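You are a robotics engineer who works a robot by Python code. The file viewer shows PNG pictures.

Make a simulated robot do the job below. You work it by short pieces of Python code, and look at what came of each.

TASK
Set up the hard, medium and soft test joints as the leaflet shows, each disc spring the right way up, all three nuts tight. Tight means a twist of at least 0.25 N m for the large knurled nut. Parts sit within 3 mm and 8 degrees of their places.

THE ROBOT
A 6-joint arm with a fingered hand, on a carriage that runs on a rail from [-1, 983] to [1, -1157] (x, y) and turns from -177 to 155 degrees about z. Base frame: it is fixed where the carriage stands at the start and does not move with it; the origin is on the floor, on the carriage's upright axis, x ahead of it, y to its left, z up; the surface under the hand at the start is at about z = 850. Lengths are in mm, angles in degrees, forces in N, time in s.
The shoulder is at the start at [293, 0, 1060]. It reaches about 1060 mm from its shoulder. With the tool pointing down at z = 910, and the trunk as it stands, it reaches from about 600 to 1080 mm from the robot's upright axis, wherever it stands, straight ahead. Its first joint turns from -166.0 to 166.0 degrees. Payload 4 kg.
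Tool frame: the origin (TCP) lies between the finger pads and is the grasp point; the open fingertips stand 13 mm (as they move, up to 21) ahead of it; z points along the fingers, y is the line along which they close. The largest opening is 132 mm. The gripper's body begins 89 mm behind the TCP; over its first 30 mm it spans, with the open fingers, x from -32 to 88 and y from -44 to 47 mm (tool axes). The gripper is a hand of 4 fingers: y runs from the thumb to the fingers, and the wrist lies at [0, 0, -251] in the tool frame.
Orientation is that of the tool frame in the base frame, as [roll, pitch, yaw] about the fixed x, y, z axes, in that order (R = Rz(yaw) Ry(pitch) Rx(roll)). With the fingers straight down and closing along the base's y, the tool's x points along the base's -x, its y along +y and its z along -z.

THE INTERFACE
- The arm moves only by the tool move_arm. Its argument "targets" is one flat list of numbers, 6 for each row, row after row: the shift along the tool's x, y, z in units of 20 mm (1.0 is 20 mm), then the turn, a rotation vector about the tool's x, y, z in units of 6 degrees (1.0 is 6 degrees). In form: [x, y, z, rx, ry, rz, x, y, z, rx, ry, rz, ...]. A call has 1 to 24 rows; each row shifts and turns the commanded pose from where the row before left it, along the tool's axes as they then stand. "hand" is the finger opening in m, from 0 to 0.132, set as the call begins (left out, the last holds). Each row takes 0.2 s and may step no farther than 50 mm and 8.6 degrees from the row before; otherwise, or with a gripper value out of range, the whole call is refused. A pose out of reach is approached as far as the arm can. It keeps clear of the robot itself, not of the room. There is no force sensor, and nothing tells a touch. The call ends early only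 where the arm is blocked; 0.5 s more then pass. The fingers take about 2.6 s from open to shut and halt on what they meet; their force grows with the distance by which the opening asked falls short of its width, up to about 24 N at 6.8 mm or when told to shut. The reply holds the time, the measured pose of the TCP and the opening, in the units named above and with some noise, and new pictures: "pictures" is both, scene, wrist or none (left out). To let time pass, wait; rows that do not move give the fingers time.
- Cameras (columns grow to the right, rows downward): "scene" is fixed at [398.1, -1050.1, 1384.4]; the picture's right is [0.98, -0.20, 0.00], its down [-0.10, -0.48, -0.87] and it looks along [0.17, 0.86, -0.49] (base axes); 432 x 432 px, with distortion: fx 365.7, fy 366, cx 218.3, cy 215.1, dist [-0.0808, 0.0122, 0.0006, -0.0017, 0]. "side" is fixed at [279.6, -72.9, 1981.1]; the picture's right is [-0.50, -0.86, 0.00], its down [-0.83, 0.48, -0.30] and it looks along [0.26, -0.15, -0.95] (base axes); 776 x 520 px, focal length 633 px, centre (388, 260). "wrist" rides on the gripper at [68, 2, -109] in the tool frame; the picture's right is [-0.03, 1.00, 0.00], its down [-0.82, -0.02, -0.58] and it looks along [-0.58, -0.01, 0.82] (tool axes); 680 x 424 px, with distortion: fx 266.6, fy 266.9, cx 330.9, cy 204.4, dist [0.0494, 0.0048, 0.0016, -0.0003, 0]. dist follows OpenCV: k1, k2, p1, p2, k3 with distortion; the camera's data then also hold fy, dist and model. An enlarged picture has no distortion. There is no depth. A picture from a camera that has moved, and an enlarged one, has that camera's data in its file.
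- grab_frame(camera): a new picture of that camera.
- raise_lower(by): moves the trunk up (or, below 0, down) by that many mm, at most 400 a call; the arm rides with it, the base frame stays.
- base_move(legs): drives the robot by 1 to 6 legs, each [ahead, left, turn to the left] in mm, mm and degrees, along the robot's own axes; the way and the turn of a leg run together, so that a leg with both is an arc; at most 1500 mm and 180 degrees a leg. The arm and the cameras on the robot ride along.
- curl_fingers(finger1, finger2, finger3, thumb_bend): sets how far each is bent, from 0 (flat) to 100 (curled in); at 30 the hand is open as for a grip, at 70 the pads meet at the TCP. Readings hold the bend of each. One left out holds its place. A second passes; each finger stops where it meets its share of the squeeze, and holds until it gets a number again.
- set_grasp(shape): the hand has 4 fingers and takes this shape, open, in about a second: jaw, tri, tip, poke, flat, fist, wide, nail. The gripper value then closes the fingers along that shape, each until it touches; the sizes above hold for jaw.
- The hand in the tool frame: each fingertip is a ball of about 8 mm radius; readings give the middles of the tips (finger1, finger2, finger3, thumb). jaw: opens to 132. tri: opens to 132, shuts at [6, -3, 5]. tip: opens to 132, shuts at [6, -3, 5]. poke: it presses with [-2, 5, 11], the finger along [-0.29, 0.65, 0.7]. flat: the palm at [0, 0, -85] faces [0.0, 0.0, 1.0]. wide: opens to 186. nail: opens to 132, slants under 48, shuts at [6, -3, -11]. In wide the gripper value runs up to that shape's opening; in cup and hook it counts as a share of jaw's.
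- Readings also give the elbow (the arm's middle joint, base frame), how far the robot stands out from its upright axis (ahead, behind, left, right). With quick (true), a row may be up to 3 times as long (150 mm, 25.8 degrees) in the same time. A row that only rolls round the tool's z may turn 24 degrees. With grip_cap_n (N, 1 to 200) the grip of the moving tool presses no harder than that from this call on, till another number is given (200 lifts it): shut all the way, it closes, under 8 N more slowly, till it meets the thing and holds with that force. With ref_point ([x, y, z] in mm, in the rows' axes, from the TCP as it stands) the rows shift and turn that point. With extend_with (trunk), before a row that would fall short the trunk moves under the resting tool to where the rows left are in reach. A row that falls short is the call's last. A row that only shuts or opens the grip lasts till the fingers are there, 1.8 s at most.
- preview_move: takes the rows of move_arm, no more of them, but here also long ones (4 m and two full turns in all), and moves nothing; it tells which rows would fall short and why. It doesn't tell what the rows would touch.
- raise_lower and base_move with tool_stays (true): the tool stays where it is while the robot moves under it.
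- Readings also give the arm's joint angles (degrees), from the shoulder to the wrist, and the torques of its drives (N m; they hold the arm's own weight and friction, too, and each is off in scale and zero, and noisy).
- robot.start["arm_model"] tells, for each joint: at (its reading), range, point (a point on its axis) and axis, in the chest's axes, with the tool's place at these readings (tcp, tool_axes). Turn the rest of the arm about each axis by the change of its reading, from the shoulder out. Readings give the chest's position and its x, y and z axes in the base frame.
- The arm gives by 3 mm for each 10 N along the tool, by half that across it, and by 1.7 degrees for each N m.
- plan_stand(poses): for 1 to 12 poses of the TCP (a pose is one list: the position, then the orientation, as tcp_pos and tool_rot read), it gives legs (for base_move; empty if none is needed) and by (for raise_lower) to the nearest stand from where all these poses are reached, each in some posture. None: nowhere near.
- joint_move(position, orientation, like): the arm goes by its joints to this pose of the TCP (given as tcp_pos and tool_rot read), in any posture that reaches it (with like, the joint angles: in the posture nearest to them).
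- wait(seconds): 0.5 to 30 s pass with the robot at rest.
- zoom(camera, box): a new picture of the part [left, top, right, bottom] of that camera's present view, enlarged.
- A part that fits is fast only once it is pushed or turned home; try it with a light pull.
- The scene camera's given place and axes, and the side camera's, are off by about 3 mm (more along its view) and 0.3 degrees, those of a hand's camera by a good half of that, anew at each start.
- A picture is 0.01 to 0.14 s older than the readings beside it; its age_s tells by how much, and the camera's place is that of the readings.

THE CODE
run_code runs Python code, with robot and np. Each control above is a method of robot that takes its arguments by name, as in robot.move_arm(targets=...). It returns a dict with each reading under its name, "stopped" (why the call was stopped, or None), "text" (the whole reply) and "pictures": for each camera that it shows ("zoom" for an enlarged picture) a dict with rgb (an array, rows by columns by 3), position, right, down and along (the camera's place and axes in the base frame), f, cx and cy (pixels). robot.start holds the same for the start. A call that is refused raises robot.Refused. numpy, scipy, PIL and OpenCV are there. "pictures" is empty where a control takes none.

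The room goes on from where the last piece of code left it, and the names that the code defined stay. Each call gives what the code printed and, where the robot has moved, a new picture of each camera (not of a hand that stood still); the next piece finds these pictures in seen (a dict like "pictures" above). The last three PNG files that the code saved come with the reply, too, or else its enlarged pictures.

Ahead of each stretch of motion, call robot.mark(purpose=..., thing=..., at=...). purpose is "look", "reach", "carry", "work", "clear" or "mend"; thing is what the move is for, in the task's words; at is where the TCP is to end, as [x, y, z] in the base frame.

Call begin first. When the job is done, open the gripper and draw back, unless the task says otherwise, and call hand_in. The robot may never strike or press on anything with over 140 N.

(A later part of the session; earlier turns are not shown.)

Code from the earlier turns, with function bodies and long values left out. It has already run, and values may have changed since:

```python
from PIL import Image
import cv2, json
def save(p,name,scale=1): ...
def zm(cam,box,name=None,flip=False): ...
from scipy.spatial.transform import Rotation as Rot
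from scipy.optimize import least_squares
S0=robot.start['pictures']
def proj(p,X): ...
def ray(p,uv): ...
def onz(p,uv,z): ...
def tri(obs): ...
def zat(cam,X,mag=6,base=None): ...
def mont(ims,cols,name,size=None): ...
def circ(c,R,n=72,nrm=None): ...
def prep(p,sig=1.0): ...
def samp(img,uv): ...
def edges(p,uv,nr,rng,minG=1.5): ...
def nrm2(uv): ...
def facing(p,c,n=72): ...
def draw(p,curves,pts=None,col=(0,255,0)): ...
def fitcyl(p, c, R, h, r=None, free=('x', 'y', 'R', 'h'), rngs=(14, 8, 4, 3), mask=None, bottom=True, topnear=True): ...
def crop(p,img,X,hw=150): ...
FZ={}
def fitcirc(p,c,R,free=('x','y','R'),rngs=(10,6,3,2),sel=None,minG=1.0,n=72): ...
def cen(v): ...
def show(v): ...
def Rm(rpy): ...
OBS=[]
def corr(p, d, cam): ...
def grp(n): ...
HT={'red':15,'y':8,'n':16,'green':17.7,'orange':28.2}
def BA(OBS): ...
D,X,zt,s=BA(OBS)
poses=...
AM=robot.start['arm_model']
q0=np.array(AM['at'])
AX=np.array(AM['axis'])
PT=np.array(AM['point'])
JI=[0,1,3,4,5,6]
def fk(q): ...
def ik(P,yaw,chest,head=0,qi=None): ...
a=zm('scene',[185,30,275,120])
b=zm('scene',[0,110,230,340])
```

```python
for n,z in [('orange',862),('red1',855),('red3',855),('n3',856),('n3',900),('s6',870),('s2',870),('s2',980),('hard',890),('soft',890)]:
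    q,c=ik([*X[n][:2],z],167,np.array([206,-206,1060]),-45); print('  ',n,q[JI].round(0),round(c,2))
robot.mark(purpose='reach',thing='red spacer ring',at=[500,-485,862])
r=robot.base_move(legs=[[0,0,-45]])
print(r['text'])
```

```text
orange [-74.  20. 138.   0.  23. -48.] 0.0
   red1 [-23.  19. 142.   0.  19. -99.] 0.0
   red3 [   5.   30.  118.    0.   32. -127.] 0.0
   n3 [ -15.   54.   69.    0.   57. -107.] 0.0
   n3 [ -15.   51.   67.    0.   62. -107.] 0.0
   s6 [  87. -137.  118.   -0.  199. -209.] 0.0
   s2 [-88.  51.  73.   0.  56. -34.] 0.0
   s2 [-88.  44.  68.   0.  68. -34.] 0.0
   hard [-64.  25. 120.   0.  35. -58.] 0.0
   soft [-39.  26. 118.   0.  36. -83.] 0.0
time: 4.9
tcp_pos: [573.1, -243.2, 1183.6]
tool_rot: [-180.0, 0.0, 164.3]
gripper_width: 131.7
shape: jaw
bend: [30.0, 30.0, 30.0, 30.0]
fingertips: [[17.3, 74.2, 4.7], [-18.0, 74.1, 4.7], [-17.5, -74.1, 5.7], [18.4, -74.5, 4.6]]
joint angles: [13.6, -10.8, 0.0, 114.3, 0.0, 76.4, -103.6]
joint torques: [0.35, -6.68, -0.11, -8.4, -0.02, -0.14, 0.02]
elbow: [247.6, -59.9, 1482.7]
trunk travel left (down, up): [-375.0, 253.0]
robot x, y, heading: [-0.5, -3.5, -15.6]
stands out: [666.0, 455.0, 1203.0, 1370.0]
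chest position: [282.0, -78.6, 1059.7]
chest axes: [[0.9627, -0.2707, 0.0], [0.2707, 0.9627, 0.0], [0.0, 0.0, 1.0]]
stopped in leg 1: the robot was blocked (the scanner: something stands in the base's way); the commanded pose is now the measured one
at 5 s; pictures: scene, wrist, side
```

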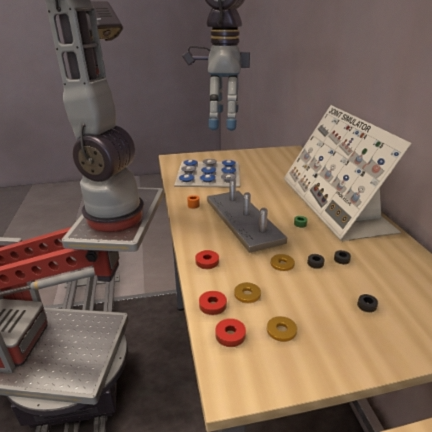

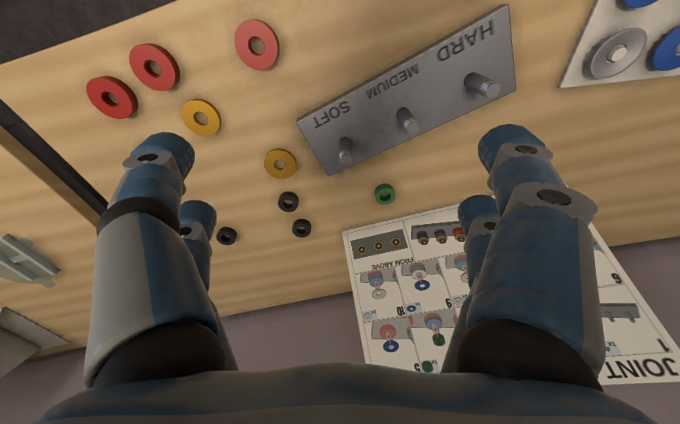

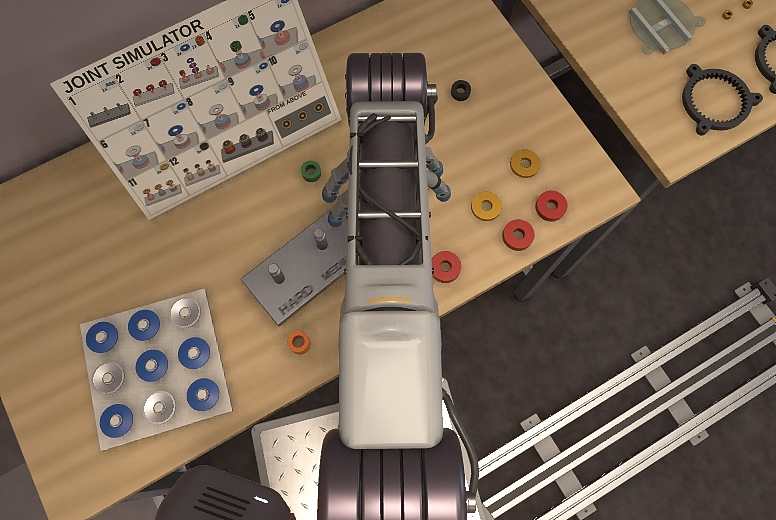

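```python
r_last=r
a=zm('scene',[50,160,200,310]); b=zm('side',[220,330,420,464])
mont([a,b],2,'a.png')
print('corner',tri([(S0['scene'],(163,188)),(S0['side'],(253,427))]))
curw=seen['wrist']
print(curw['position'],curw['right'],curw['down'],curw['along'])
def slim(p): return {k:np.array(p[k]) if k in('position','right','down','along') else p[k] for k in ['position','right','down','along','f','cx','cy']}
def cp(p,cam):
    q=corr(p,D[cam],cam); return q
DIM={'red':(29,15),'y':(29,8),'n':(19.65,16),'green':(18.9,17.6),'orange':(18.9,28.2),'blue':(28,2),'sil':(28,2)}
def meas(n,cam,mag=6,rngs=None,add=True,c=None):
    g=grp(n); c=X[n] if c is None else c
    base=cp(curw if cam=='wrist' else S0[cam],cam)
    p0=zat(cam,c,mag,base); p=cp(p0,cam)
    if g=='stud': v=fitcirc(p,c,7.9,rngs=rngs or (12,8,4,2),minG=0.5)
    else: v=fitcyl(p,c,*DIM[g],None,free=('x','y','R'),rngs=rngs or (16,10,6,3,2),topnear=g not in('blue','sil'))
    if add: OBS.append((n,cam,slim(p0),proj(p,cen(v))[0]))
    return v,crop(p,v['img'],cen(v),200)
ims=[]
for n in ['red1','red2','red3','y1','y2','n1','n2','n3','green','soft','med','hard']:
    v,im=meas(n,'wrist'); print(n,show(v),(cen(v)-X[n])[:2]); ims.append(im)
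for n in ['hard','orange','s6','s7','s5']:
    v,im=meas(n,'side'); print(n,show(v),(cen(v)-X[n])[:2]); ims.append(im)
mont(ims,6,'b.png',size=(260,260))
```

```text
corner (array([438.65, 101.97, 859.42]), [0.8790838505641964, 0.879083850564391])
[ 509.3 -222.8 1291.2] [ 0.29  0.96 -0.  ] [ 0.78 -0.24  0.58] [ 0.55 -0.17 -0.82]
red1 {'x': 516.68, 'y': -333.42, 'z': 863.14, 'R': 29.05, 'h': 15.0, 'rms': 0.09, 'n': 64.0} [ 1.01 -0.19]
red2 {'x': 501.46, 'y': -485.55, 'z': 863.14, 'R': 29.04, 'h': 15.0, 'rms': 0.08, 'n': 68.0} [ 1.08 -0.23]
red3 {'x': 519.24, 'y': -572.97, 'z': 863.14, 'R': 29.05, 'h': 15.0, 'rms': 0.08, 'n': 70.0} [ 1.12 -0.61]
y1 {'x': 694.75, 'y': -378.03, 'z': 856.14, 'R': 29.07, 'h': 8.0, 'rms': 0.11, 'n': 67.0} [ 1.2  -0.46]
y2 {'x': 581.89, 'y': -466.21, 'z': 856.14, 'R': 29.09, 'h': 8.0, 'rms': 0.07, 'n': 61.0} [ 1.11 -0.49]
n1 {'x': 774.52, 'y': -394.49, 'z': 864.14, 'R': 19.68, 'h': 16.0, 'rms': 0.16, 'n': 81.0} [ 1.15 -0.51]
n2 {'x': 846.35, 'y': -393.58, 'z': 864.14, 'R': 19.69, 'h': 16.0, 'rms': 0.28, 'n': 79.0} [ 1.23 -0.54]
n3 {'x': 819.55, 'y': -556.44, 'z': 864.14, 'R': 19.71, 'h': 16.0, 'rms': 0.29, 'n': 75.0} [ 1.34 -0.7 ]
green {'x': 811.84, 'y': -208.5, 'z': 865.84, 'R': 19.0, 'h': 17.6, 'rms': 0.06, 'n': 90.0} [ 1.19 -0.36]
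soft {'x': 681.62, 'y': -253.78, 'z': 935.76, 'R': 8.11, 'rms': 0.19, 'n': 46.0} [ 1.25 -0.33]
med {'x': 663.53, 'y': -155.18, 'z': 935.76, 'R': 7.95, 'rms': 0.07, 'n': 54.0} [ 1.06 -0.21]
hard {'x': 645.53, 'y': -56.69, 'z': 935.76, 'R': 7.96, 'rms': 0.09, 'n': 54.0} [ 0.97 -0.31]
hard {'x': 644.52, 'y': -56.44, 'z': 935.76, 'R': 7.99, 'rms': 0.07, 'n': 64.0} [-0.04 -0.06]
orange {'x': 523.95, 'y': -33.26, 'z': 876.34, 'R': 18.81, 'h': 28.2, 'rms': 0.13, 'n': 83.0} [-0.27 -0.46]
s6 {'x': 525.99, 'y': 152.47, 'z': 868.58, 'R': 27.97, 'h': 2.0, 'rms': 0.08, 'n': 63.0} [-0.07  0.05]
s7 {'x': 599.25, 'y': 135.5, 'z': 868.58, 'R': 27.98, 'h': 2.0, 'rms': 0.07, 'n': 64.0} [ 0.04 -0.09]
s5 {'x': 689.47, 'y': 191.85, 'z': 868.58, 'R': 27.93, 'h': 2.0, 'rms': 0.1, 'n': 60.0} [0.09 0.02]
at 5 s; pictures: a.png, b.png
```

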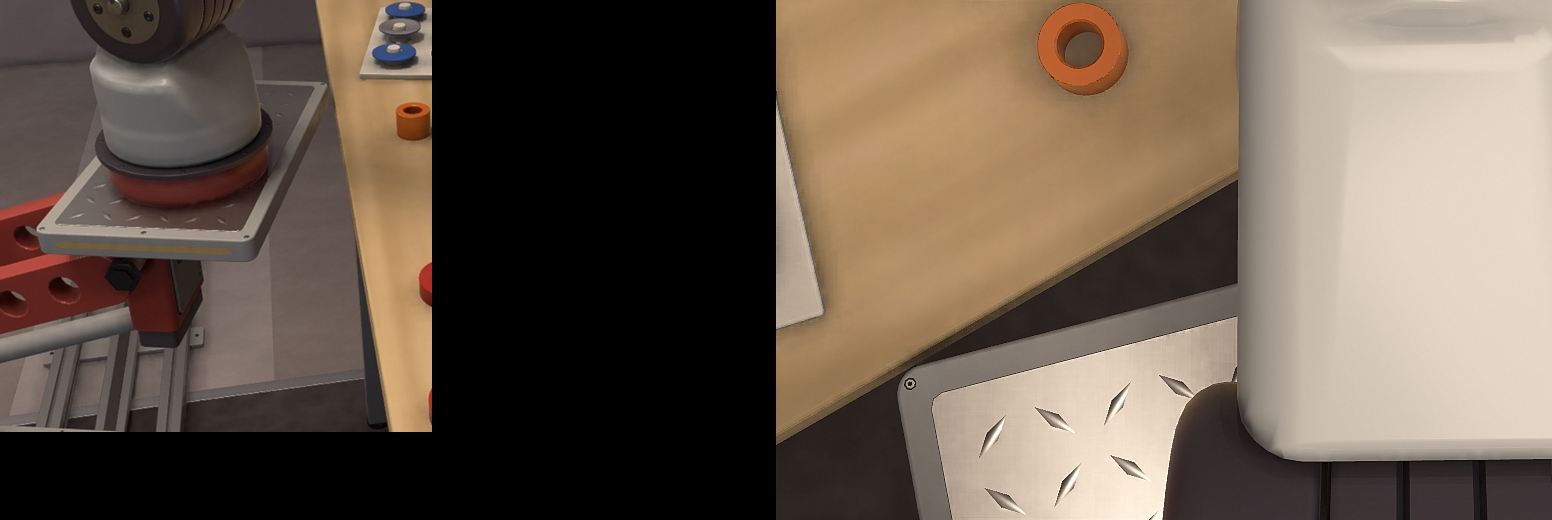

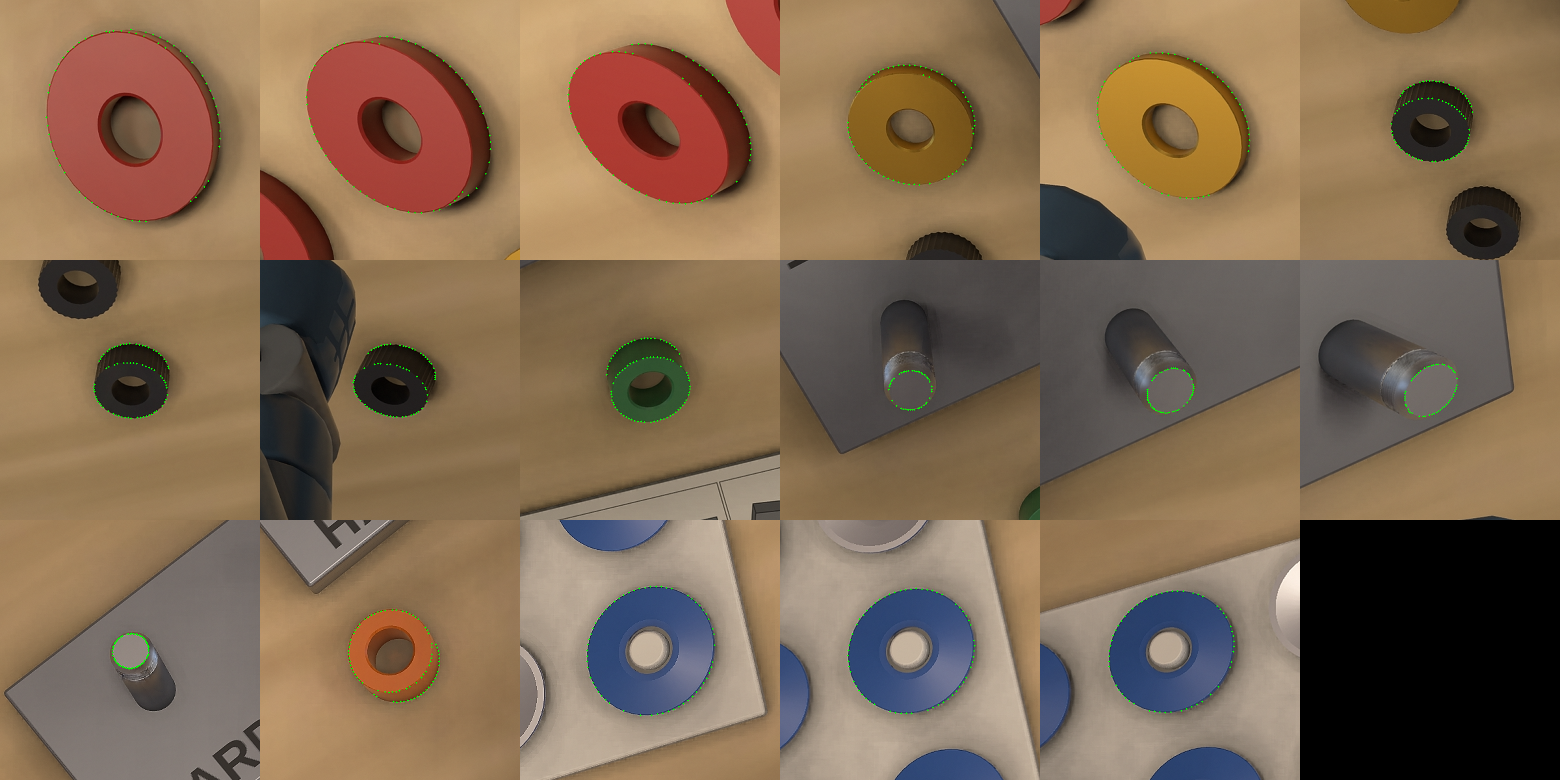

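```python
def ikb(P,yaw,chest,head):
    a=np.degrees(np.arctan2(P[1]-chest[1],P[0]-chest[0]))-head
    qi=np.array([-a,25,0,110,0,45,-90.]); return ik(P,yaw,chest,head,qi)
for n,z in [('orange',862),('red1',855),('red3',855),('n3',856),('s6',870),('s2',870),('hard',890),('soft',890)]:
    q,c=ikb([*X[n][:2],z],167,np.array([190,-190,1120]),-45); print('  ',n,q[JI].round(0),round(c,2))
robot.mark(purpose='mend',thing='stand for the red spacer ring',at=[573,-243,1183])
r=robot.raise_lower(by=60,tool_stays=True)
print(r['text'])
```

```text
orange [-70.  29. 137.   0.  13. -52.] 0.0
   red1 [ -21.   30.  139.    0.   11. -101.] 0.0
   red3 [   4.   39.  114.    0.   27. -126.] 0.0
   n3 [ -15.   62.   62.    0.   56. -107.] 0.0
   s6 [-91.  36. 118.   0.  26. -31.] 0.0
   s2 [-86.  55.  74.   0.  51. -36.] 0.0
   hard [-61.  33. 119.   0.  28. -61.] 0.0
   soft [-38.  34. 116.   0.  30. -84.] 0.0
time: 6.6
tcp_pos: [573.3, -243.5, 1183.1]
tool_rot: [-180.0, -0.1, 164.3]
gripper_width: 131.7
shape: jaw
bend: [30.0, 30.0, 30.0, 30.0]
fingertips: [[17.3, 74.2, 4.7], [-18.0, 74.1, 4.7], [-17.5, -74.1, 5.7], [18.4, -74.5, 4.6]]
joint angles: [12.7, -5.6, 0.0, 118.8, 0.0, 66.9, -102.7]
joint torques: [0.58, -9.5, -0.09, -8.4, 0.03, -0.08, 0.01]
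elbow: [256.7, -70.9, 1546.1]
trunk travel left (down, up): [-435.0, 193.0]
robot x, y, heading: [-0.5, -3.5, -15.6]
stands out: [670.0, 455.0, 1203.0, 1370.0]
chest position: [257.6, -72.3, 1119.0]
chest axes: [[0.9627, -0.2707, -0.0001], [0.2707, 0.9627, 0.0], [0.0, 0.0, 1.0]]
at 7 s; pictures: scene, wrist, side
```

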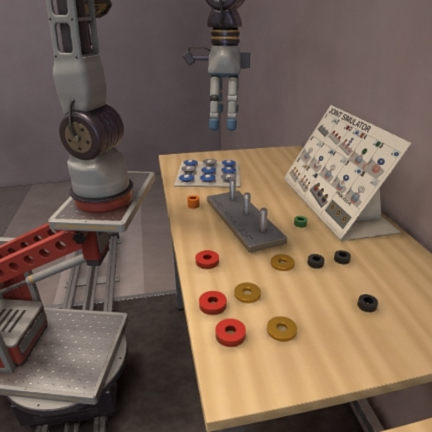

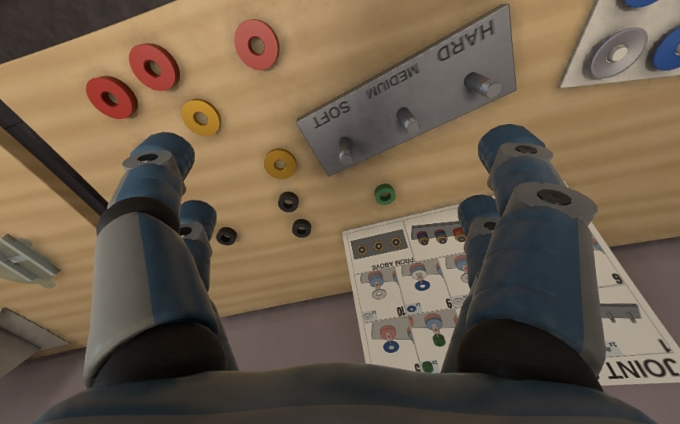

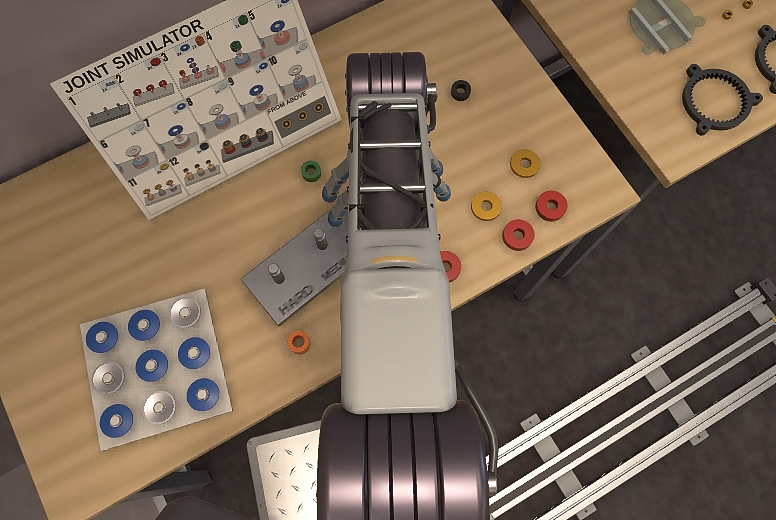

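```python
robot.mark(purpose='reach',thing='red spacer ring',at=[500,-485,862])
r=robot.base_move(legs=[[0,0,-29.4]])
print(r['text'])
```

```text
time: 8.5
tcp_pos: [378.8, -495.5, 1183.5]
tool_rot: [-180.0, 0.0, 134.6]
gripper_width: 131.7
shape: jaw
bend: [30.0, 30.0, 30.0, 30.0]
fingertips: [[17.3, 74.2, 4.7], [-18.0, 74.1, 4.7], [-17.5, -74.1, 5.7], [18.4, -74.5, 4.6]]
joint angles: [12.8, -5.7, 0.0, 118.8, 0.0, 67.0, -102.8]
joint torques: [-0.03, -8.97, -0.31, -8.44, -0.09, -0.19, 0.02]
elbow: [186.8, -187.3, 1545.7]
trunk travel left (down, up): [-435.0, 193.0]
robot x, y, heading: [-2.0, 2.2, -45.3]
stands out: [1077.0, 954.0, 946.0, 1068.0]
chest position: [189.4, -189.6, 1119.5]
chest axes: [[0.704, -0.7102, 0.0], [0.7102, 0.704, 0.0], [0.0, 0.0, 1.0]]
at 8 s; pictures: scene, wrist, side
```

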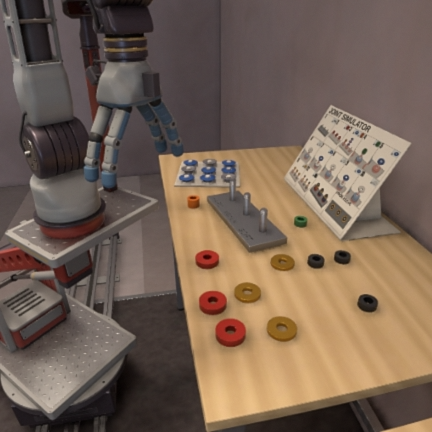

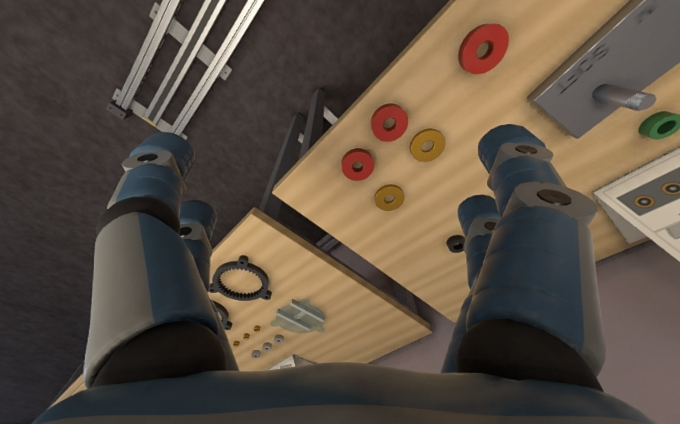

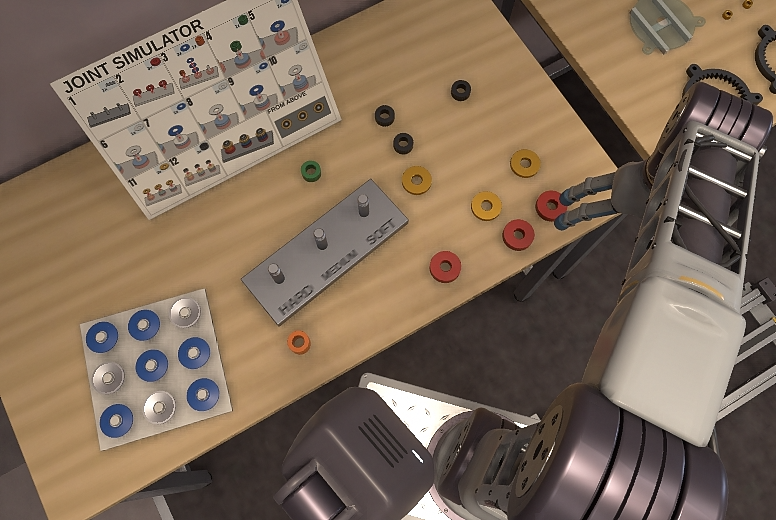

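```python
np.set_printoptions(precision=3,suppress=True,linewidth=170)
p=seen['wrist'];print(p['position'],p['along'],r['tcp_pos'])
for i in range(4):
    r=robot.wait(seconds=0.5); p=robot.grab_frame(camera='wrist')['pictures']['wrist']
    print(r['time'],r['tcp_pos'],r['tool_rot'],r['joint angles'],r['chest position'],p['position'],p['along'],p['right'])
curw=p
ims=[]
for n in ['red1','red2','red3','y2','y3','green','soft']:
    v,im=meas(n,'wrist',add=False); print(n,show(v),(cen(v)-X[n])[:2]); ims.append(im)
mont(ims,4,'b.png',size=(300,300))
```

```text
[ 332.3 -445.4 1291.5] [ 0.398 -0.419 -0.816] [378.8, -495.5, 1183.5]
9.0 [378.8, -495.5, 1183.5] [-180.0, 0.0, 134.6] [12.7, -5.7, 0.0, 118.8, 0.0, 66.9, -102.7] [189.4, -189.6, 1119.5] [ 332.3 -445.4 1291.5] [ 0.397 -0.419 -0.816] [0.727 0.687 0.001]
9.5 [378.7, -495.6, 1183.5] [-180.0, 0.0, 134.6] [12.7, -5.7, 0.0, 118.8, 0.0, 67.0, -102.7] [189.4, -189.6, 1119.5] [ 332.3 -445.4 1291.5] [ 0.397 -0.419 -0.816] [0.727 0.687 0.001]
10.0 [378.7, -495.6, 1183.5] [-180.0, 0.0, 134.6] [12.7, -5.7, 0.0, 118.8, 0.0, 67.0, -102.7] [189.4, -189.6, 1119.5] [ 332.3 -445.4 1291.5] [ 0.397 -0.419 -0.816] [0.727 0.687 0.001]
10.5 [378.7, -495.6, 1183.5] [-180.0, 0.0, 134.6] [12.7, -5.7, 0.0, 118.8, 0.0, 67.0, -102.7] [189.4, -189.6, 1119.5] [ 332.3 -445.5 1291.5] [ 0.397 -0.419 -0.816] [0.727 0.687 0.001]
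red1 {'x': 517.23, 'y': -334.53, 'z': 863.14, 'R': 29.04, 'h': 15.0, 'rms': 0.12, 'n': 83.0} [ 1.566 -1.302]
red2 {'x': 502.13, 'y': -486.86, 'z': 863.14, 'R': 29.04, 'h': 15.0, 'rms': 0.07, 'n': 78.0} [ 1.747 -1.533]
red3 {'x': 520.04, 'y': -574.31, 'z': 863.14, 'R': 29.03, 'h': 15.0, 'rms': 0.11, 'n': 78.0} [ 1.918 -1.951]
y2 {'x': 582.79, 'y': -467.31, 'z': 856.14, 'R': 29.11, 'h': 8.0, 'rms': 0.07, 'n': 78.0} [ 2.013 -1.587]
y3 {'x': 620.57, 'y': -582.19, 'z': 856.14, 'R': 29.12, 'h': 8.0, 'rms': 0.07, 'n': 76.0} [ 2.116 -1.82 ]
green {'x': 813.33, 'y': -208.83, 'z': 865.84, 'R': 19.08, 'h': 17.6, 'rms': 0.19, 'n': 81.0} [ 2.671 -0.684]
soft {'x': 682.26, 'y': -254.6, 'z': 935.76, 'R': 7.97, 'rms': 0.08, 'n': 62.0} [ 1.885 -1.149]
at 11 s; pictures: scene, wrist, side, b.png
```

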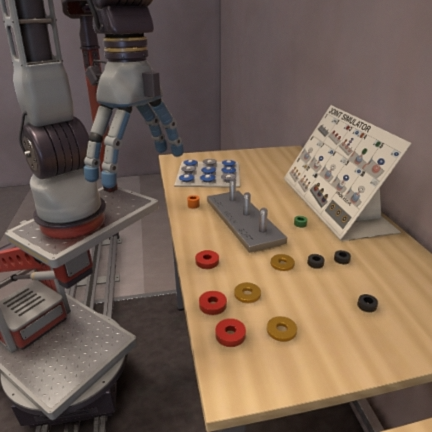

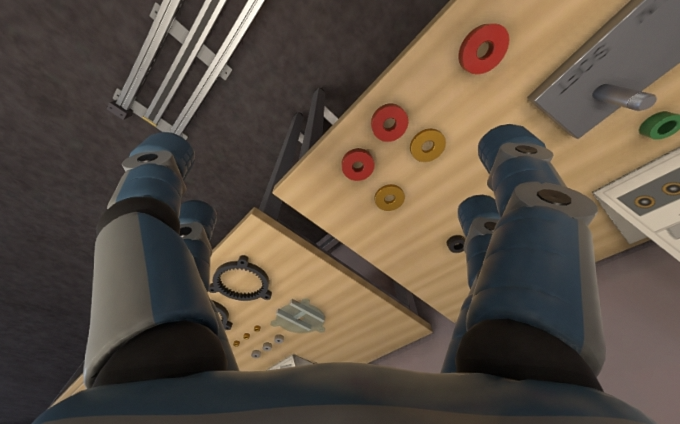

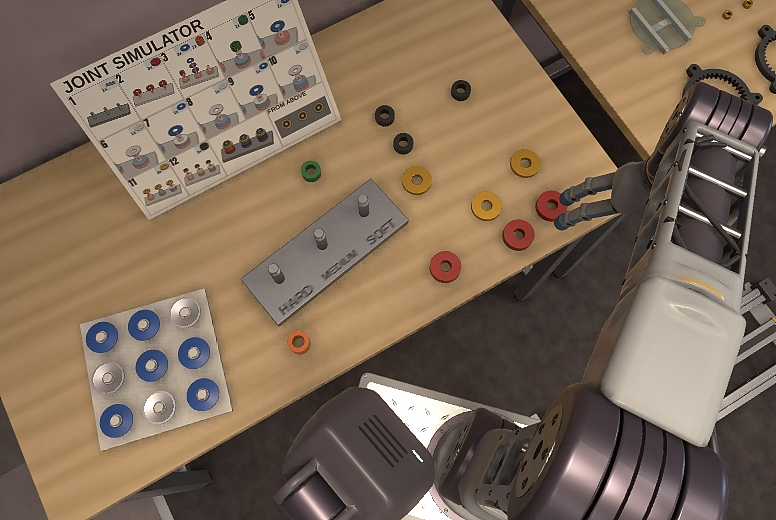

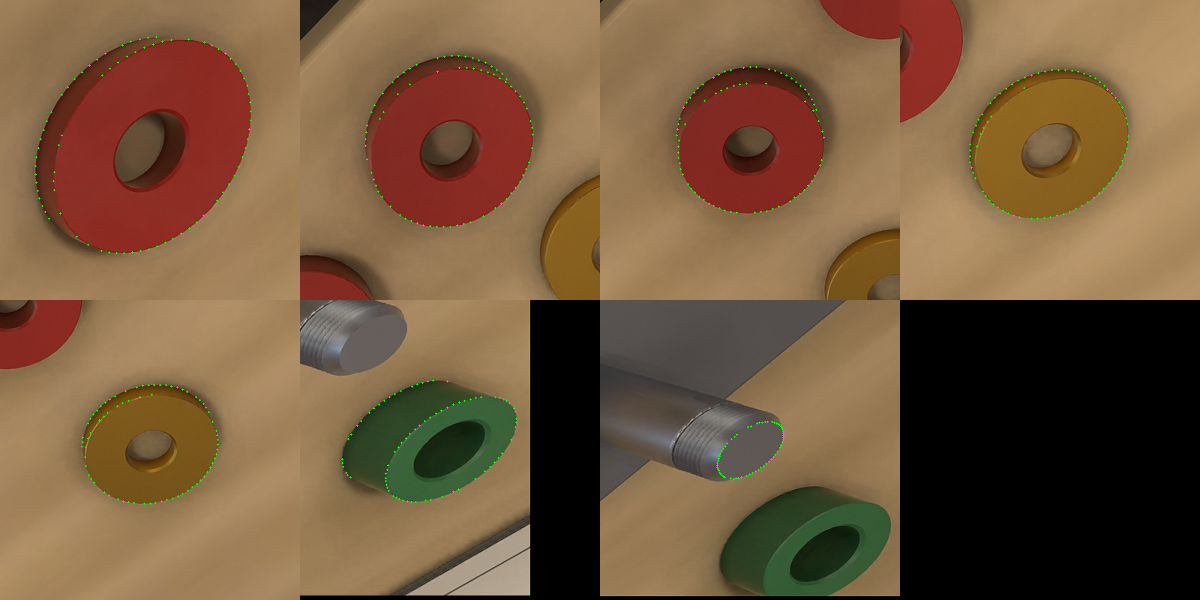

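```python
from scipy.interpolate import CubicSpline, PchipInterpolator
for n in ['red1','red2','red3','y2','y3','green']: meas(n,'wrist')
cmdP=np.array(r['tcp_pos'],float); cmdR=Rm(r['tool_rot']); LOG=[]
def Ry(yaw): return Rm([180,0,yaw])
def rows_for(poses,P=None,R=None):
    P=cmdP.copy() if P is None else P; R=cmdR.copy() if R is None else R; rows=[]
    for Pn,Rn in poses:
        rows.append(np.r_[R.T@(np.asarray(Pn)-P)/20, np.degrees(Rot.from_matrix(R.T@Rn).as_rotvec())/6]); P,R=np.asarray(Pn,float),Rn
    return rows
def send(poses,hand=None,pictures='wrist',**kw):
    global cmdP,cmdR,r,curw
    for k in range(0,len(poses),24):
        ch=poses[k:k+24]; rows=rows_for(ch); a=dict(targets=[float(round(v,5)) for v in np.concatenate(rows)],pictures=pictures if k+24>=len(poses) else 'none',**kw)
        if hand is not None: a['hand']=hand/1000
        r=robot.move_arm(**a)
        if r['stopped']:
            print('STOPPED',r['text']); cmdP=np.array(r['tcp_pos'],float); cmdR=Rm(r['tool_rot']); raise RuntimeError('stopped')
        cmdP,cmdR=np.array(ch[-1][0],float),ch[-1][1]
    if 'wrist' in r['pictures']: curw=r['pictures']['wrist']
    LOG.append((cmdP.copy(),cmdR.copy(),{k:v for k,v in r.items() if k not in('pictures',)},slim(curw)))
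    return r
def path(way,R1=None,vmax=45,acc=18,vend=None,rad=25,rotspan=(0,1)):
    # polyline with rounded corners, sampled with a trapezoid speed profile (mm per row)
    W=[cmdP.copy()]+[np.asarray(w,float) for w in way]; pts=[W[0]]
    for i in range(1,len(W)-1):
        a,b,c=W[i-1],W[i],W[i+1]; la,lc=np.linalg.norm(b-a),np.linalg.norm(c-b)
        rr=rad[i-1] if hasattr(rad,'__len__') else rad
        p0=b+(a-b)/la*min(rr,la*(0.5 if i>1 else 1)); p2=b+(c-b)/lc*min(rr,lc*(0.5 if i<len(W)-2 else 1))
        for t in np.linspace(0,1,12): pts.append((1-t)**2*p0+2*t*(1-t)*b+t*t*p2)
    pts.append(W[-1]); pts=np.array(pts); s=np.r_[0,np.cumsum(np.linalg.norm(np.diff(pts,axis=0),axis=1))]; L=s[-1]
    R1=cmdR if R1 is None else R1; rv=Rot.from_matrix(cmdR.T@R1).as_rotvec(); ang=np.degrees(np.linalg.norm(rv))
    n=1
    while True:
        k=np.arange(n); v=np.minimum(vmax,np.minimum(acc*(k+0.7),(vend or acc*0.5)+acc*(n-1-k)))
        if v.sum()>=L:
            ss=np.cumsum(v)/v.sum(); u=np.clip((ss-rotspan[0])/(rotspan[1]-rotspan[0]),0,1)
            if ang*np.diff(np.r_[0,u]).max()<=8.3: break
        n+=1
    return [(np.array([np.interp(a*L,s,pts[:,j]) for j in range(3)]),cmdR@Rot.from_rotvec(rv*b).as_matrix()) for a,b in zip(ss,u)]
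def stat():
    print('t',r['time'],'cmd',cmdP,'tcp',r['tcp_pos'],r['tool_rot'],'w',r['gripper_width'],'q',r['joint angles'],'tq',r['joint torques'],'chest',r['chest position']);print('   tips',r['fingertips'])
YAW=167
robot.mark(purpose='reach',thing='red spacer ring',at=[501,-486,865])
send(path([[501.5,-486,1000],[501.5,-486,905]],Ry(YAW),rad=60,rotspan=(0,0.85)),hand=64); stat(); print(curw['position'])
```

```text
t 12.9 cmd [ 501.5 -486.   905. ] tcp [502.4, -483.5, 905.2] [179.8, -0.2, 167.4] w 63.8 q [-2.2, 27.3, 0.0, 127.1, 0.0, 25.9, -120.4] tq [0.04, -20.13, -0.32, -4.59, -0.06, -0.29, 0.09] chest [189.4, -189.6, 1119.5]
   tips [[18.2, 40.6, 5.0], [-17.8, 40.0, 5.1], [-18.2, -39.8, 5.5], [17.7, -40.1, 5.7]]
[ 435.4 -465.6 1014.9]
at 13 s; pictures: scene, wrist, side, 170_zoom.png, 171_zoom.png, 172_zoom.png
```

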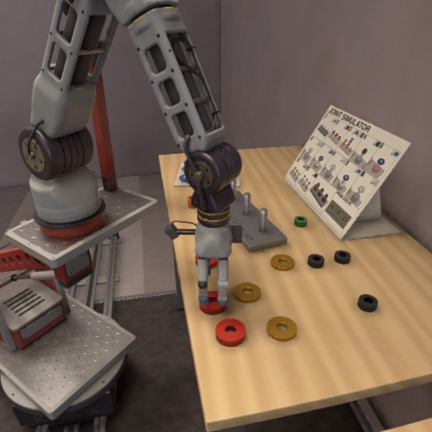

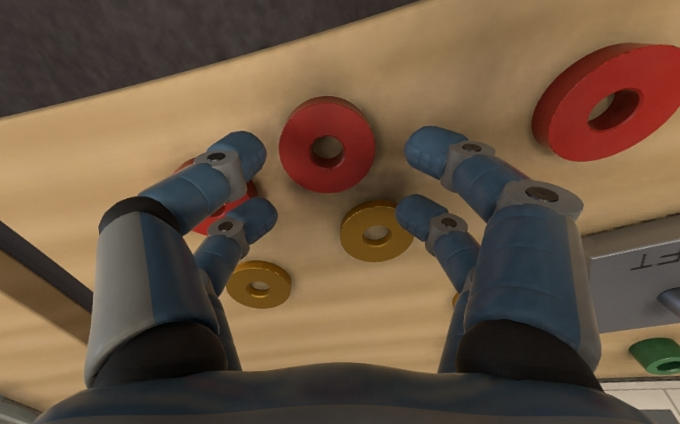

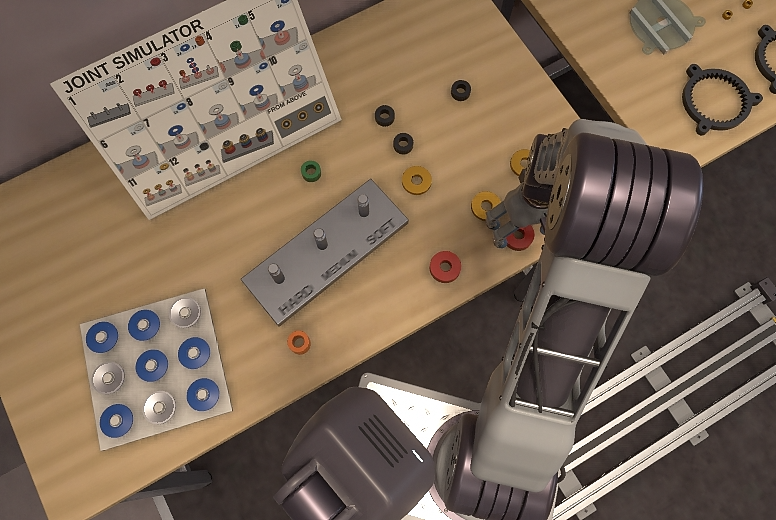

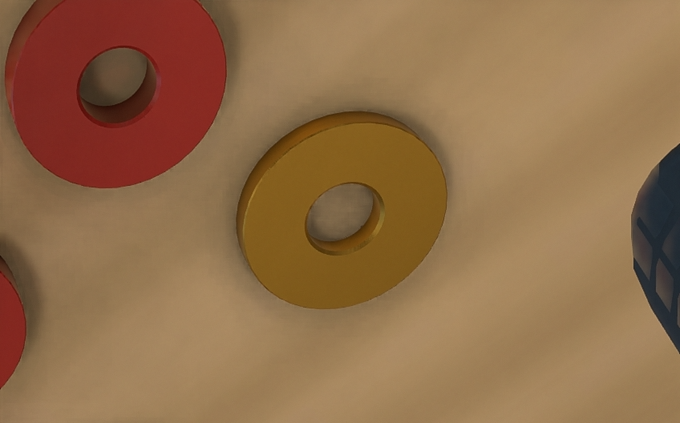

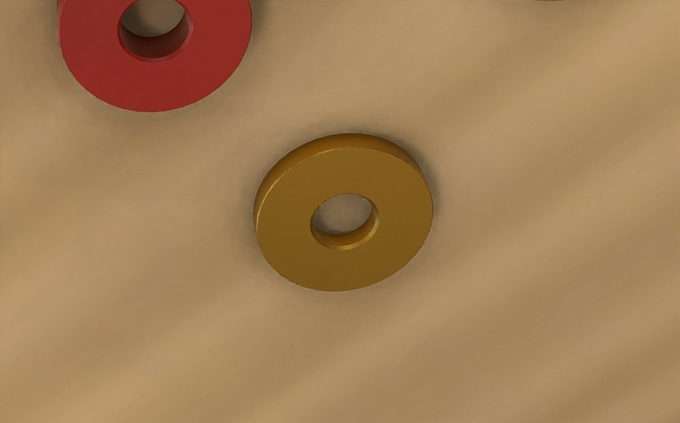

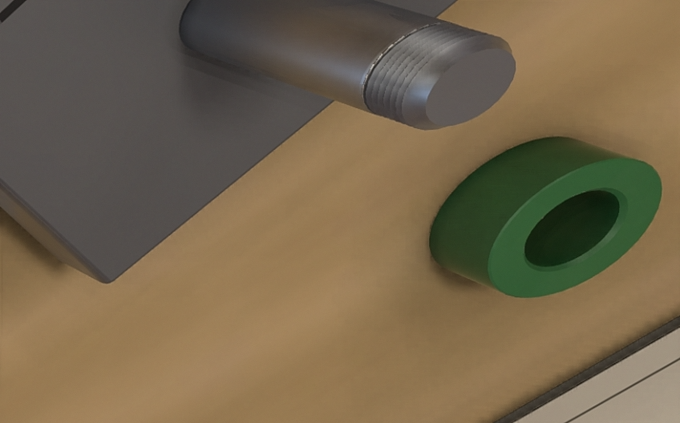

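```python
def mount(rd,p):
    R=Rm(rd['tool_rot']); A=np.stack([p['right'],p['down'],p['along']],1)
    return R.T@(p['position']-np.array(rd['tcp_pos'])), Rot.from_matrix(R.T@A).as_rotvec(degrees=True)
print(mount(robot.start,S0['wrist']),mount(r_last,OBS[-20][2]),mount(r,curw))
ims=[]
for n,mag in [('red2',3),('red1',2.5),('y2',4),('y3',5)]:
    v,im=meas(n,'wrist',mag=mag,rngs=(30,20,10,6,3,2)); print(n,show(v),(cen(v)-X[n])[:2]); ims.append(cv2.resize(v['img'],(680,424)))
mont(ims,2,'b.png')
def vkey(p): return tuple(np.round(np.asarray(p['position'])/3).astype(int))
def BA(OBS,sv=0.6,sr=0.05,verbose=True):
    names=sorted({o[0] for o in OBS}); cams=['scene','side','wrist']
    VP=[];vid=[]
    for o in OBS:
        if o[1]!='wrist': vid.append(-1); continue
        k=[i for i,q in enumerate(VP) if np.linalg.norm(q-o[2]['position'])<0.35]
        if not k: VP.append(np.array(o[2]['position'])); k=[len(VP)-1]
        vid.append(k[0])
    nn=len(names); ni=np.array([names.index(o[0]) for o in OBS]); ci=np.array([cams.index(o[1]) for o in OBS]); vid=np.array(vid)
    A=np.array([np.stack([o[2]['right'],o[2]['down'],o[2]['along']],1) for o in OBS]); U,_,Vt=np.linalg.svd(A); A=U@Vt
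    C=np.array([o[2]['position'] for o in OBS]); xy=np.array([(o[3]-[o[2]['cx'],o[2]['cy']])/o[2]['f'] for o in OBS])
    sg=np.array([0.12 if grp(o[0]) in('stud','blue','n') else 0.2 for o in OBS])
    def unpack(x):
        D={c:x[6*i:6*i+6] for i,c in enumerate(cams)}
        zt,zs,zb=x[18:21]; Z={'stud':zs,'blue':zb,'sil':zb+x[21]}; Z.update({k:zt+h for k,h in HT.items()})
        XX=np.c_[x[22:22+2*nn].reshape(-1,2),[Z[grp(n)] for n in names]]
        return D,XX,zt,x[22+2*nn:].reshape(-1,6)
    def res(x):
        D,XX,zt,V=unpack(x); d=x[:18].reshape(3,6)[ci]; Vv=np.vstack([V,np.zeros(6)])[vid]
        Cc=C+np.einsum('nij,nj->ni',A,d[:,:3])+Vv[:,:3]
        B=Rot.from_rotvec(np.radians(Vv[:,3:])).as_matrix()@A@Rot.from_rotvec(np.radians(d[:,3:])).as_matrix()
        L=np.einsum('nji,nj->ni',B,XX[ni]-Cc); e=(L[:,:2]/L[:,2:]-xy)*L[:,2:]/sg[:,None]
        Xd=dict(zip(names,XX))
        return np.r_[e.ravel(),(x[:18].reshape(3,6)/np.array([2,2,4,.2,.2,.2])/np.array([[1],[1],[.55]])).ravel(),(zt-850)/5,(x[21]-3)/1,(V/np.array([sv]*3+[sr]*3)).ravel(),
            (np.linalg.norm(Xd['soft']-Xd['hard'])-200)/0.15]
    x0=np.r_[np.zeros(18),849,936,869,3,np.concatenate([X[n][:2] for n in names]),np.zeros(6*len(VP))]
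    s=least_squares(res,x0,loss='soft_l1'); D,XX,zt,V=unpack(s.x)
    if verbose:
        print(D,'table',zt,'rms',np.sqrt(np.mean(s.fun**2)))
        for a,b in zip(VP,V): print('  view',a,b)
    return D,dict(zip(names,XX)),zt
D,X,zt=BA(OBS)
for n in X: print(n,X[n])
```

```text
(array([  69.3,    1.5, -108.1]), array([-27.35 , -28.061,  88.264])) (array([  66.94 ,    2.375, -107.6  ]), array([-27.351, -28.129,  88.246])) (array([  69.674,    3.235, -109.447]), array([-27.259, -28.046,  88.303]))
red2 {'x': 501.32, 'y': -484.86, 'z': 863.14, 'R': 29.4, 'h': 15.0, 'rms': 0.17, 'n': 81.0} [0.934 0.465]
red1 {'x': 516.86, 'y': -330.25, 'z': 863.14, 'R': 29.47, 'h': 15.0, 'rms': 0.27, 'n': 82.0} [1.198 2.981]
y2 {'x': 583.03, 'y': -465.11, 'z': 856.14, 'R': 29.46, 'h': 8.0, 'rms': 0.24, 'n': 65.0} [2.255 0.612]
y3 {'x': 621.24, 'y': -581.6, 'z': 856.14, 'R': 29.45, 'h': 8.0, 'rms': 0.22, 'n': 69.0} [ 2.785 -1.227]
{'scene': array([-0.907, -0.208, -0.678, -0.098,  0.039,  0.061]), 'side': array([-0.866,  1.901,  1.141, -0.082,  0.118, -0.206]), 'wrist': array([-1.366, -0.036, -0.937, -0.092, -0.087, -0.079])} table 849.580924834708 rms 0.4798796132345383
  view [ 550.5  -77.4 1291.5] [ 0.093 -0.082  0.382 -0.01  -0.034  0.004]
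  view [ 509.3 -222.8 1291.2] [-0.431 -0.054  0.476  0.008 -0.009  0.007]
  view [ 332.3 -445.5 1291.5] [-0.004  0.59  -0.106  0.01   0.023 -0.01 ]
  view [ 435.4 -465.6 1014.9] [ 0.528 -0.571 -1.336 -0.012  0.001  0.002]
green [ 809.233 -209.322  867.281]
hard [643.45  -57.784 936.97 ]
med [ 661.376 -156.152  936.97 ]
n1 [ 772.027 -394.913  865.581]
n2 [ 843.649 -393.978  865.581]
n3 [ 816.858 -556.427  865.581]
orange [523.168 -34.681 877.781]
red1 [ 514.743 -334.17   864.581]
red2 [ 499.543 -486.033  864.581]
red3 [ 517.28  -573.117  864.581]
s0 [558.934 296.594 869.962]
s1 [632.436 283.169 872.962]
s2 [704.988 262.824 869.962]
s3 [542.341 226.379 872.962]
s4 [615.114 206.712 869.962]
s5 [688.141 189.826 869.962]
s6 [525.135 150.59  869.962]
s7 [598.164 133.715 869.962]
s8 [671.747 119.586 872.962]
soft [ 679.291 -254.515  936.97 ]
y1 [ 692.396 -378.503  857.581]
y2 [ 579.818 -466.576  857.581]
y3 [ 617.394 -581.053  857.581]
at 13 s; pictures: b.png
```

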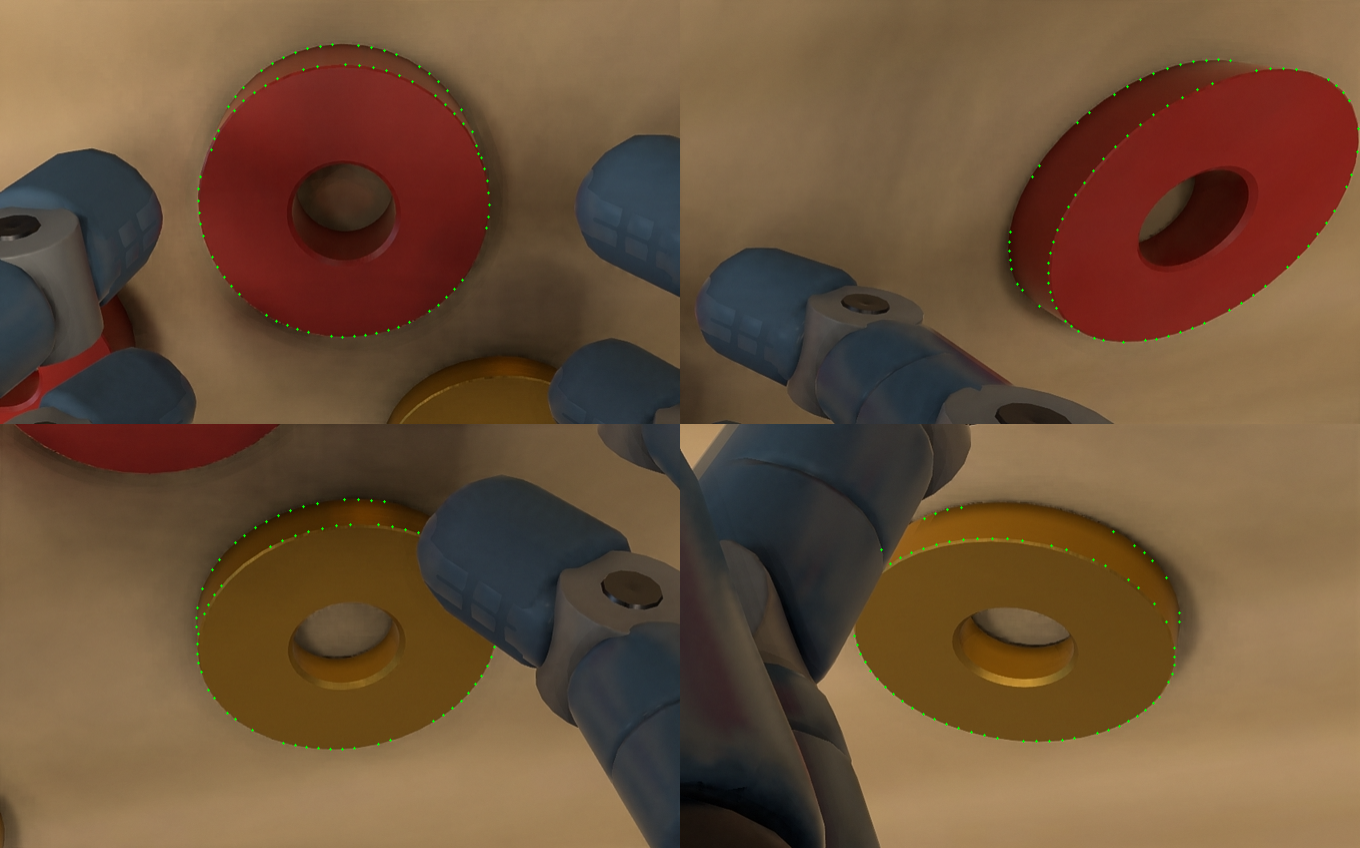

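```python
MT=np.array([68.4,2.2,-108.3]); MR=Rot.from_rotvec([-27.33,-28.08,88.27],degrees=True).as_matrix()
def axes(p):
    A=np.stack([p['right'],p['down'],p['along']],1); U,_,Vt=np.linalg.svd(A); return U@Vt
def toolR(): return axes(curw)@MR.T
def toolP(): return curw['position']-toolR()@MT
def wz(c,R,pad=1.25):
    # wrist zoom that holds a circle of radius R round c
    uv=proj(cp(curw,'wrist'),circ(c,R*pad)); ext=(uv.max(0)-uv.min(0)); mag=float(np.clip(min(680/ext[0],424/ext[1]),1.2,6))
    m=(uv.max(0)+uv.min(0))/2; w,h=680/mag/2,424/mag/2; u=min(max(m[0],w),680-w); v=min(max(m[1],h),424-h)
    p0=robot.zoom(camera='wrist',box=[int(round(u-w)),int(round(v-h)),int(round(u+w)),int(round(v+h))])['pictures']['zoom']
    p=cp(p0,'wrist'); p['position']=p['position']+(curw['position']-p0['position'])
    return p
def rel(g,c,rngs=(30,20,10,6,3,2),**kw):
    R,h=DIM[g]; p=wz(np.array(c)-[0,0,h/3],R)
    v=fitcyl(p,c,R,h,None,free=('x','y'),rngs=rngs[:2],topnear=False,**kw)
    v=fitcyl(p,cen(v),R,h,None,free=('x','y','z'),rngs=rngs[1:],topnear=False,**kw)
    return cen(v)-toolP(),v
d,v=rel('red',X['red2']); print(d,show(v),toolP(),r['tcp_pos'],cmdP); Image.fromarray(v['img']).save('a.png')
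print('tcp by landmark',X['red2']-d)
p=zat('scene',(501,-486,890)); save(p,'b.png',2)
```

```text
[ -2.029  -3.162 -40.919] {'x': 499.21, 'y': -485.41, 'z': 865.35, 'R': 29.0, 'h': 15.0, 'rms': 0.26, 'n': 56.0} [ 501.244 -482.246  906.273] [502.4, -483.5, 905.2] [ 501.5 -486.   905. ]
tcp by landmark [ 501.572 -482.871  905.5  ]
at 13 s; pictures: a.png, b.png
```

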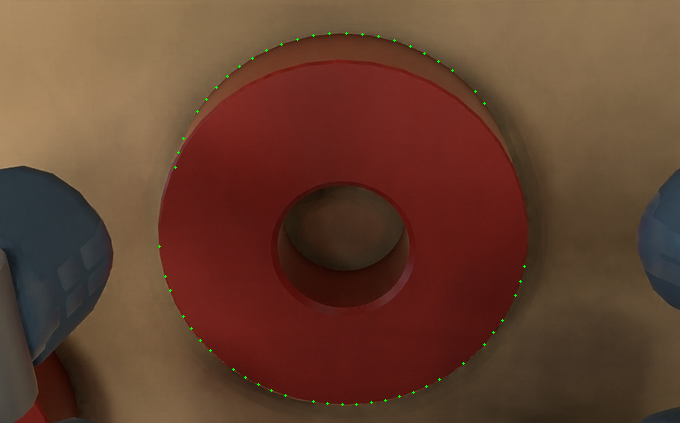

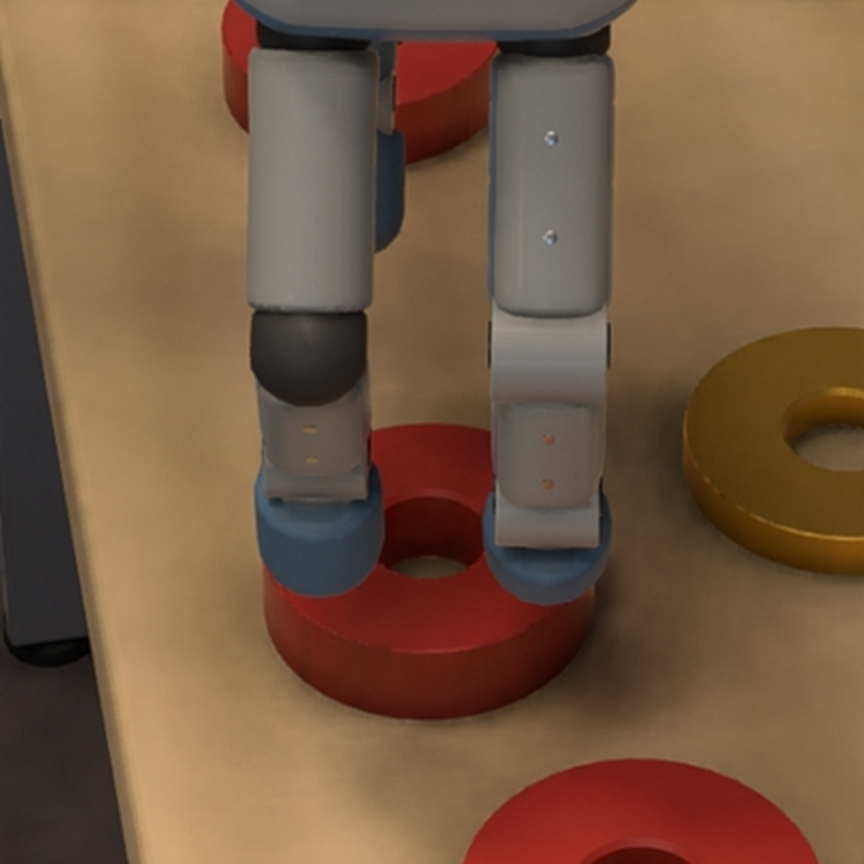

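```python
cmdR=toolR(); cmdP=X['red2']-d
tgt=np.r_[X['red2'][:2],zt+15.5]
send(path([tgt+[0,0,22],tgt],Ry(YAW),vmax=16,acc=10,rad=8)); stat()
d,v=rel('red',X['red2']+toolP()-cmdP); print('before grip',d,toolR().T@d,show(v))
```

```text
t 14.0 cmd [ 499.543 -486.033  865.081] tcp [499.4, -487.9, 863.9] [-179.8, 0.2, 166.8] w 63.8 q [-1.6, 32.5, 0.0, 127.4, -0.3, 19.6, -120.2] tq [0.72, -18.72, -0.52, -2.93, 0.02, -0.16, -0.06] chest [189.3, -189.6, 1119.5]
   tips [[18.2, 40.6, 5.0], [-17.8, 40.0, 5.1], [-18.2, -39.8, 5.5], [17.7, -40.1, 5.7]]
before grip [-0.122  2.307 -0.584] [0.649 2.221 0.57 ] {'x': 499.01, 'y': -485.6, 'z': 864.16, 'R': 29.0, 'h': 15.0, 'rms': 0.17, 'n': 54.0}
at 14 s; pictures: scene, wrist, side, 182_zoom.png
```

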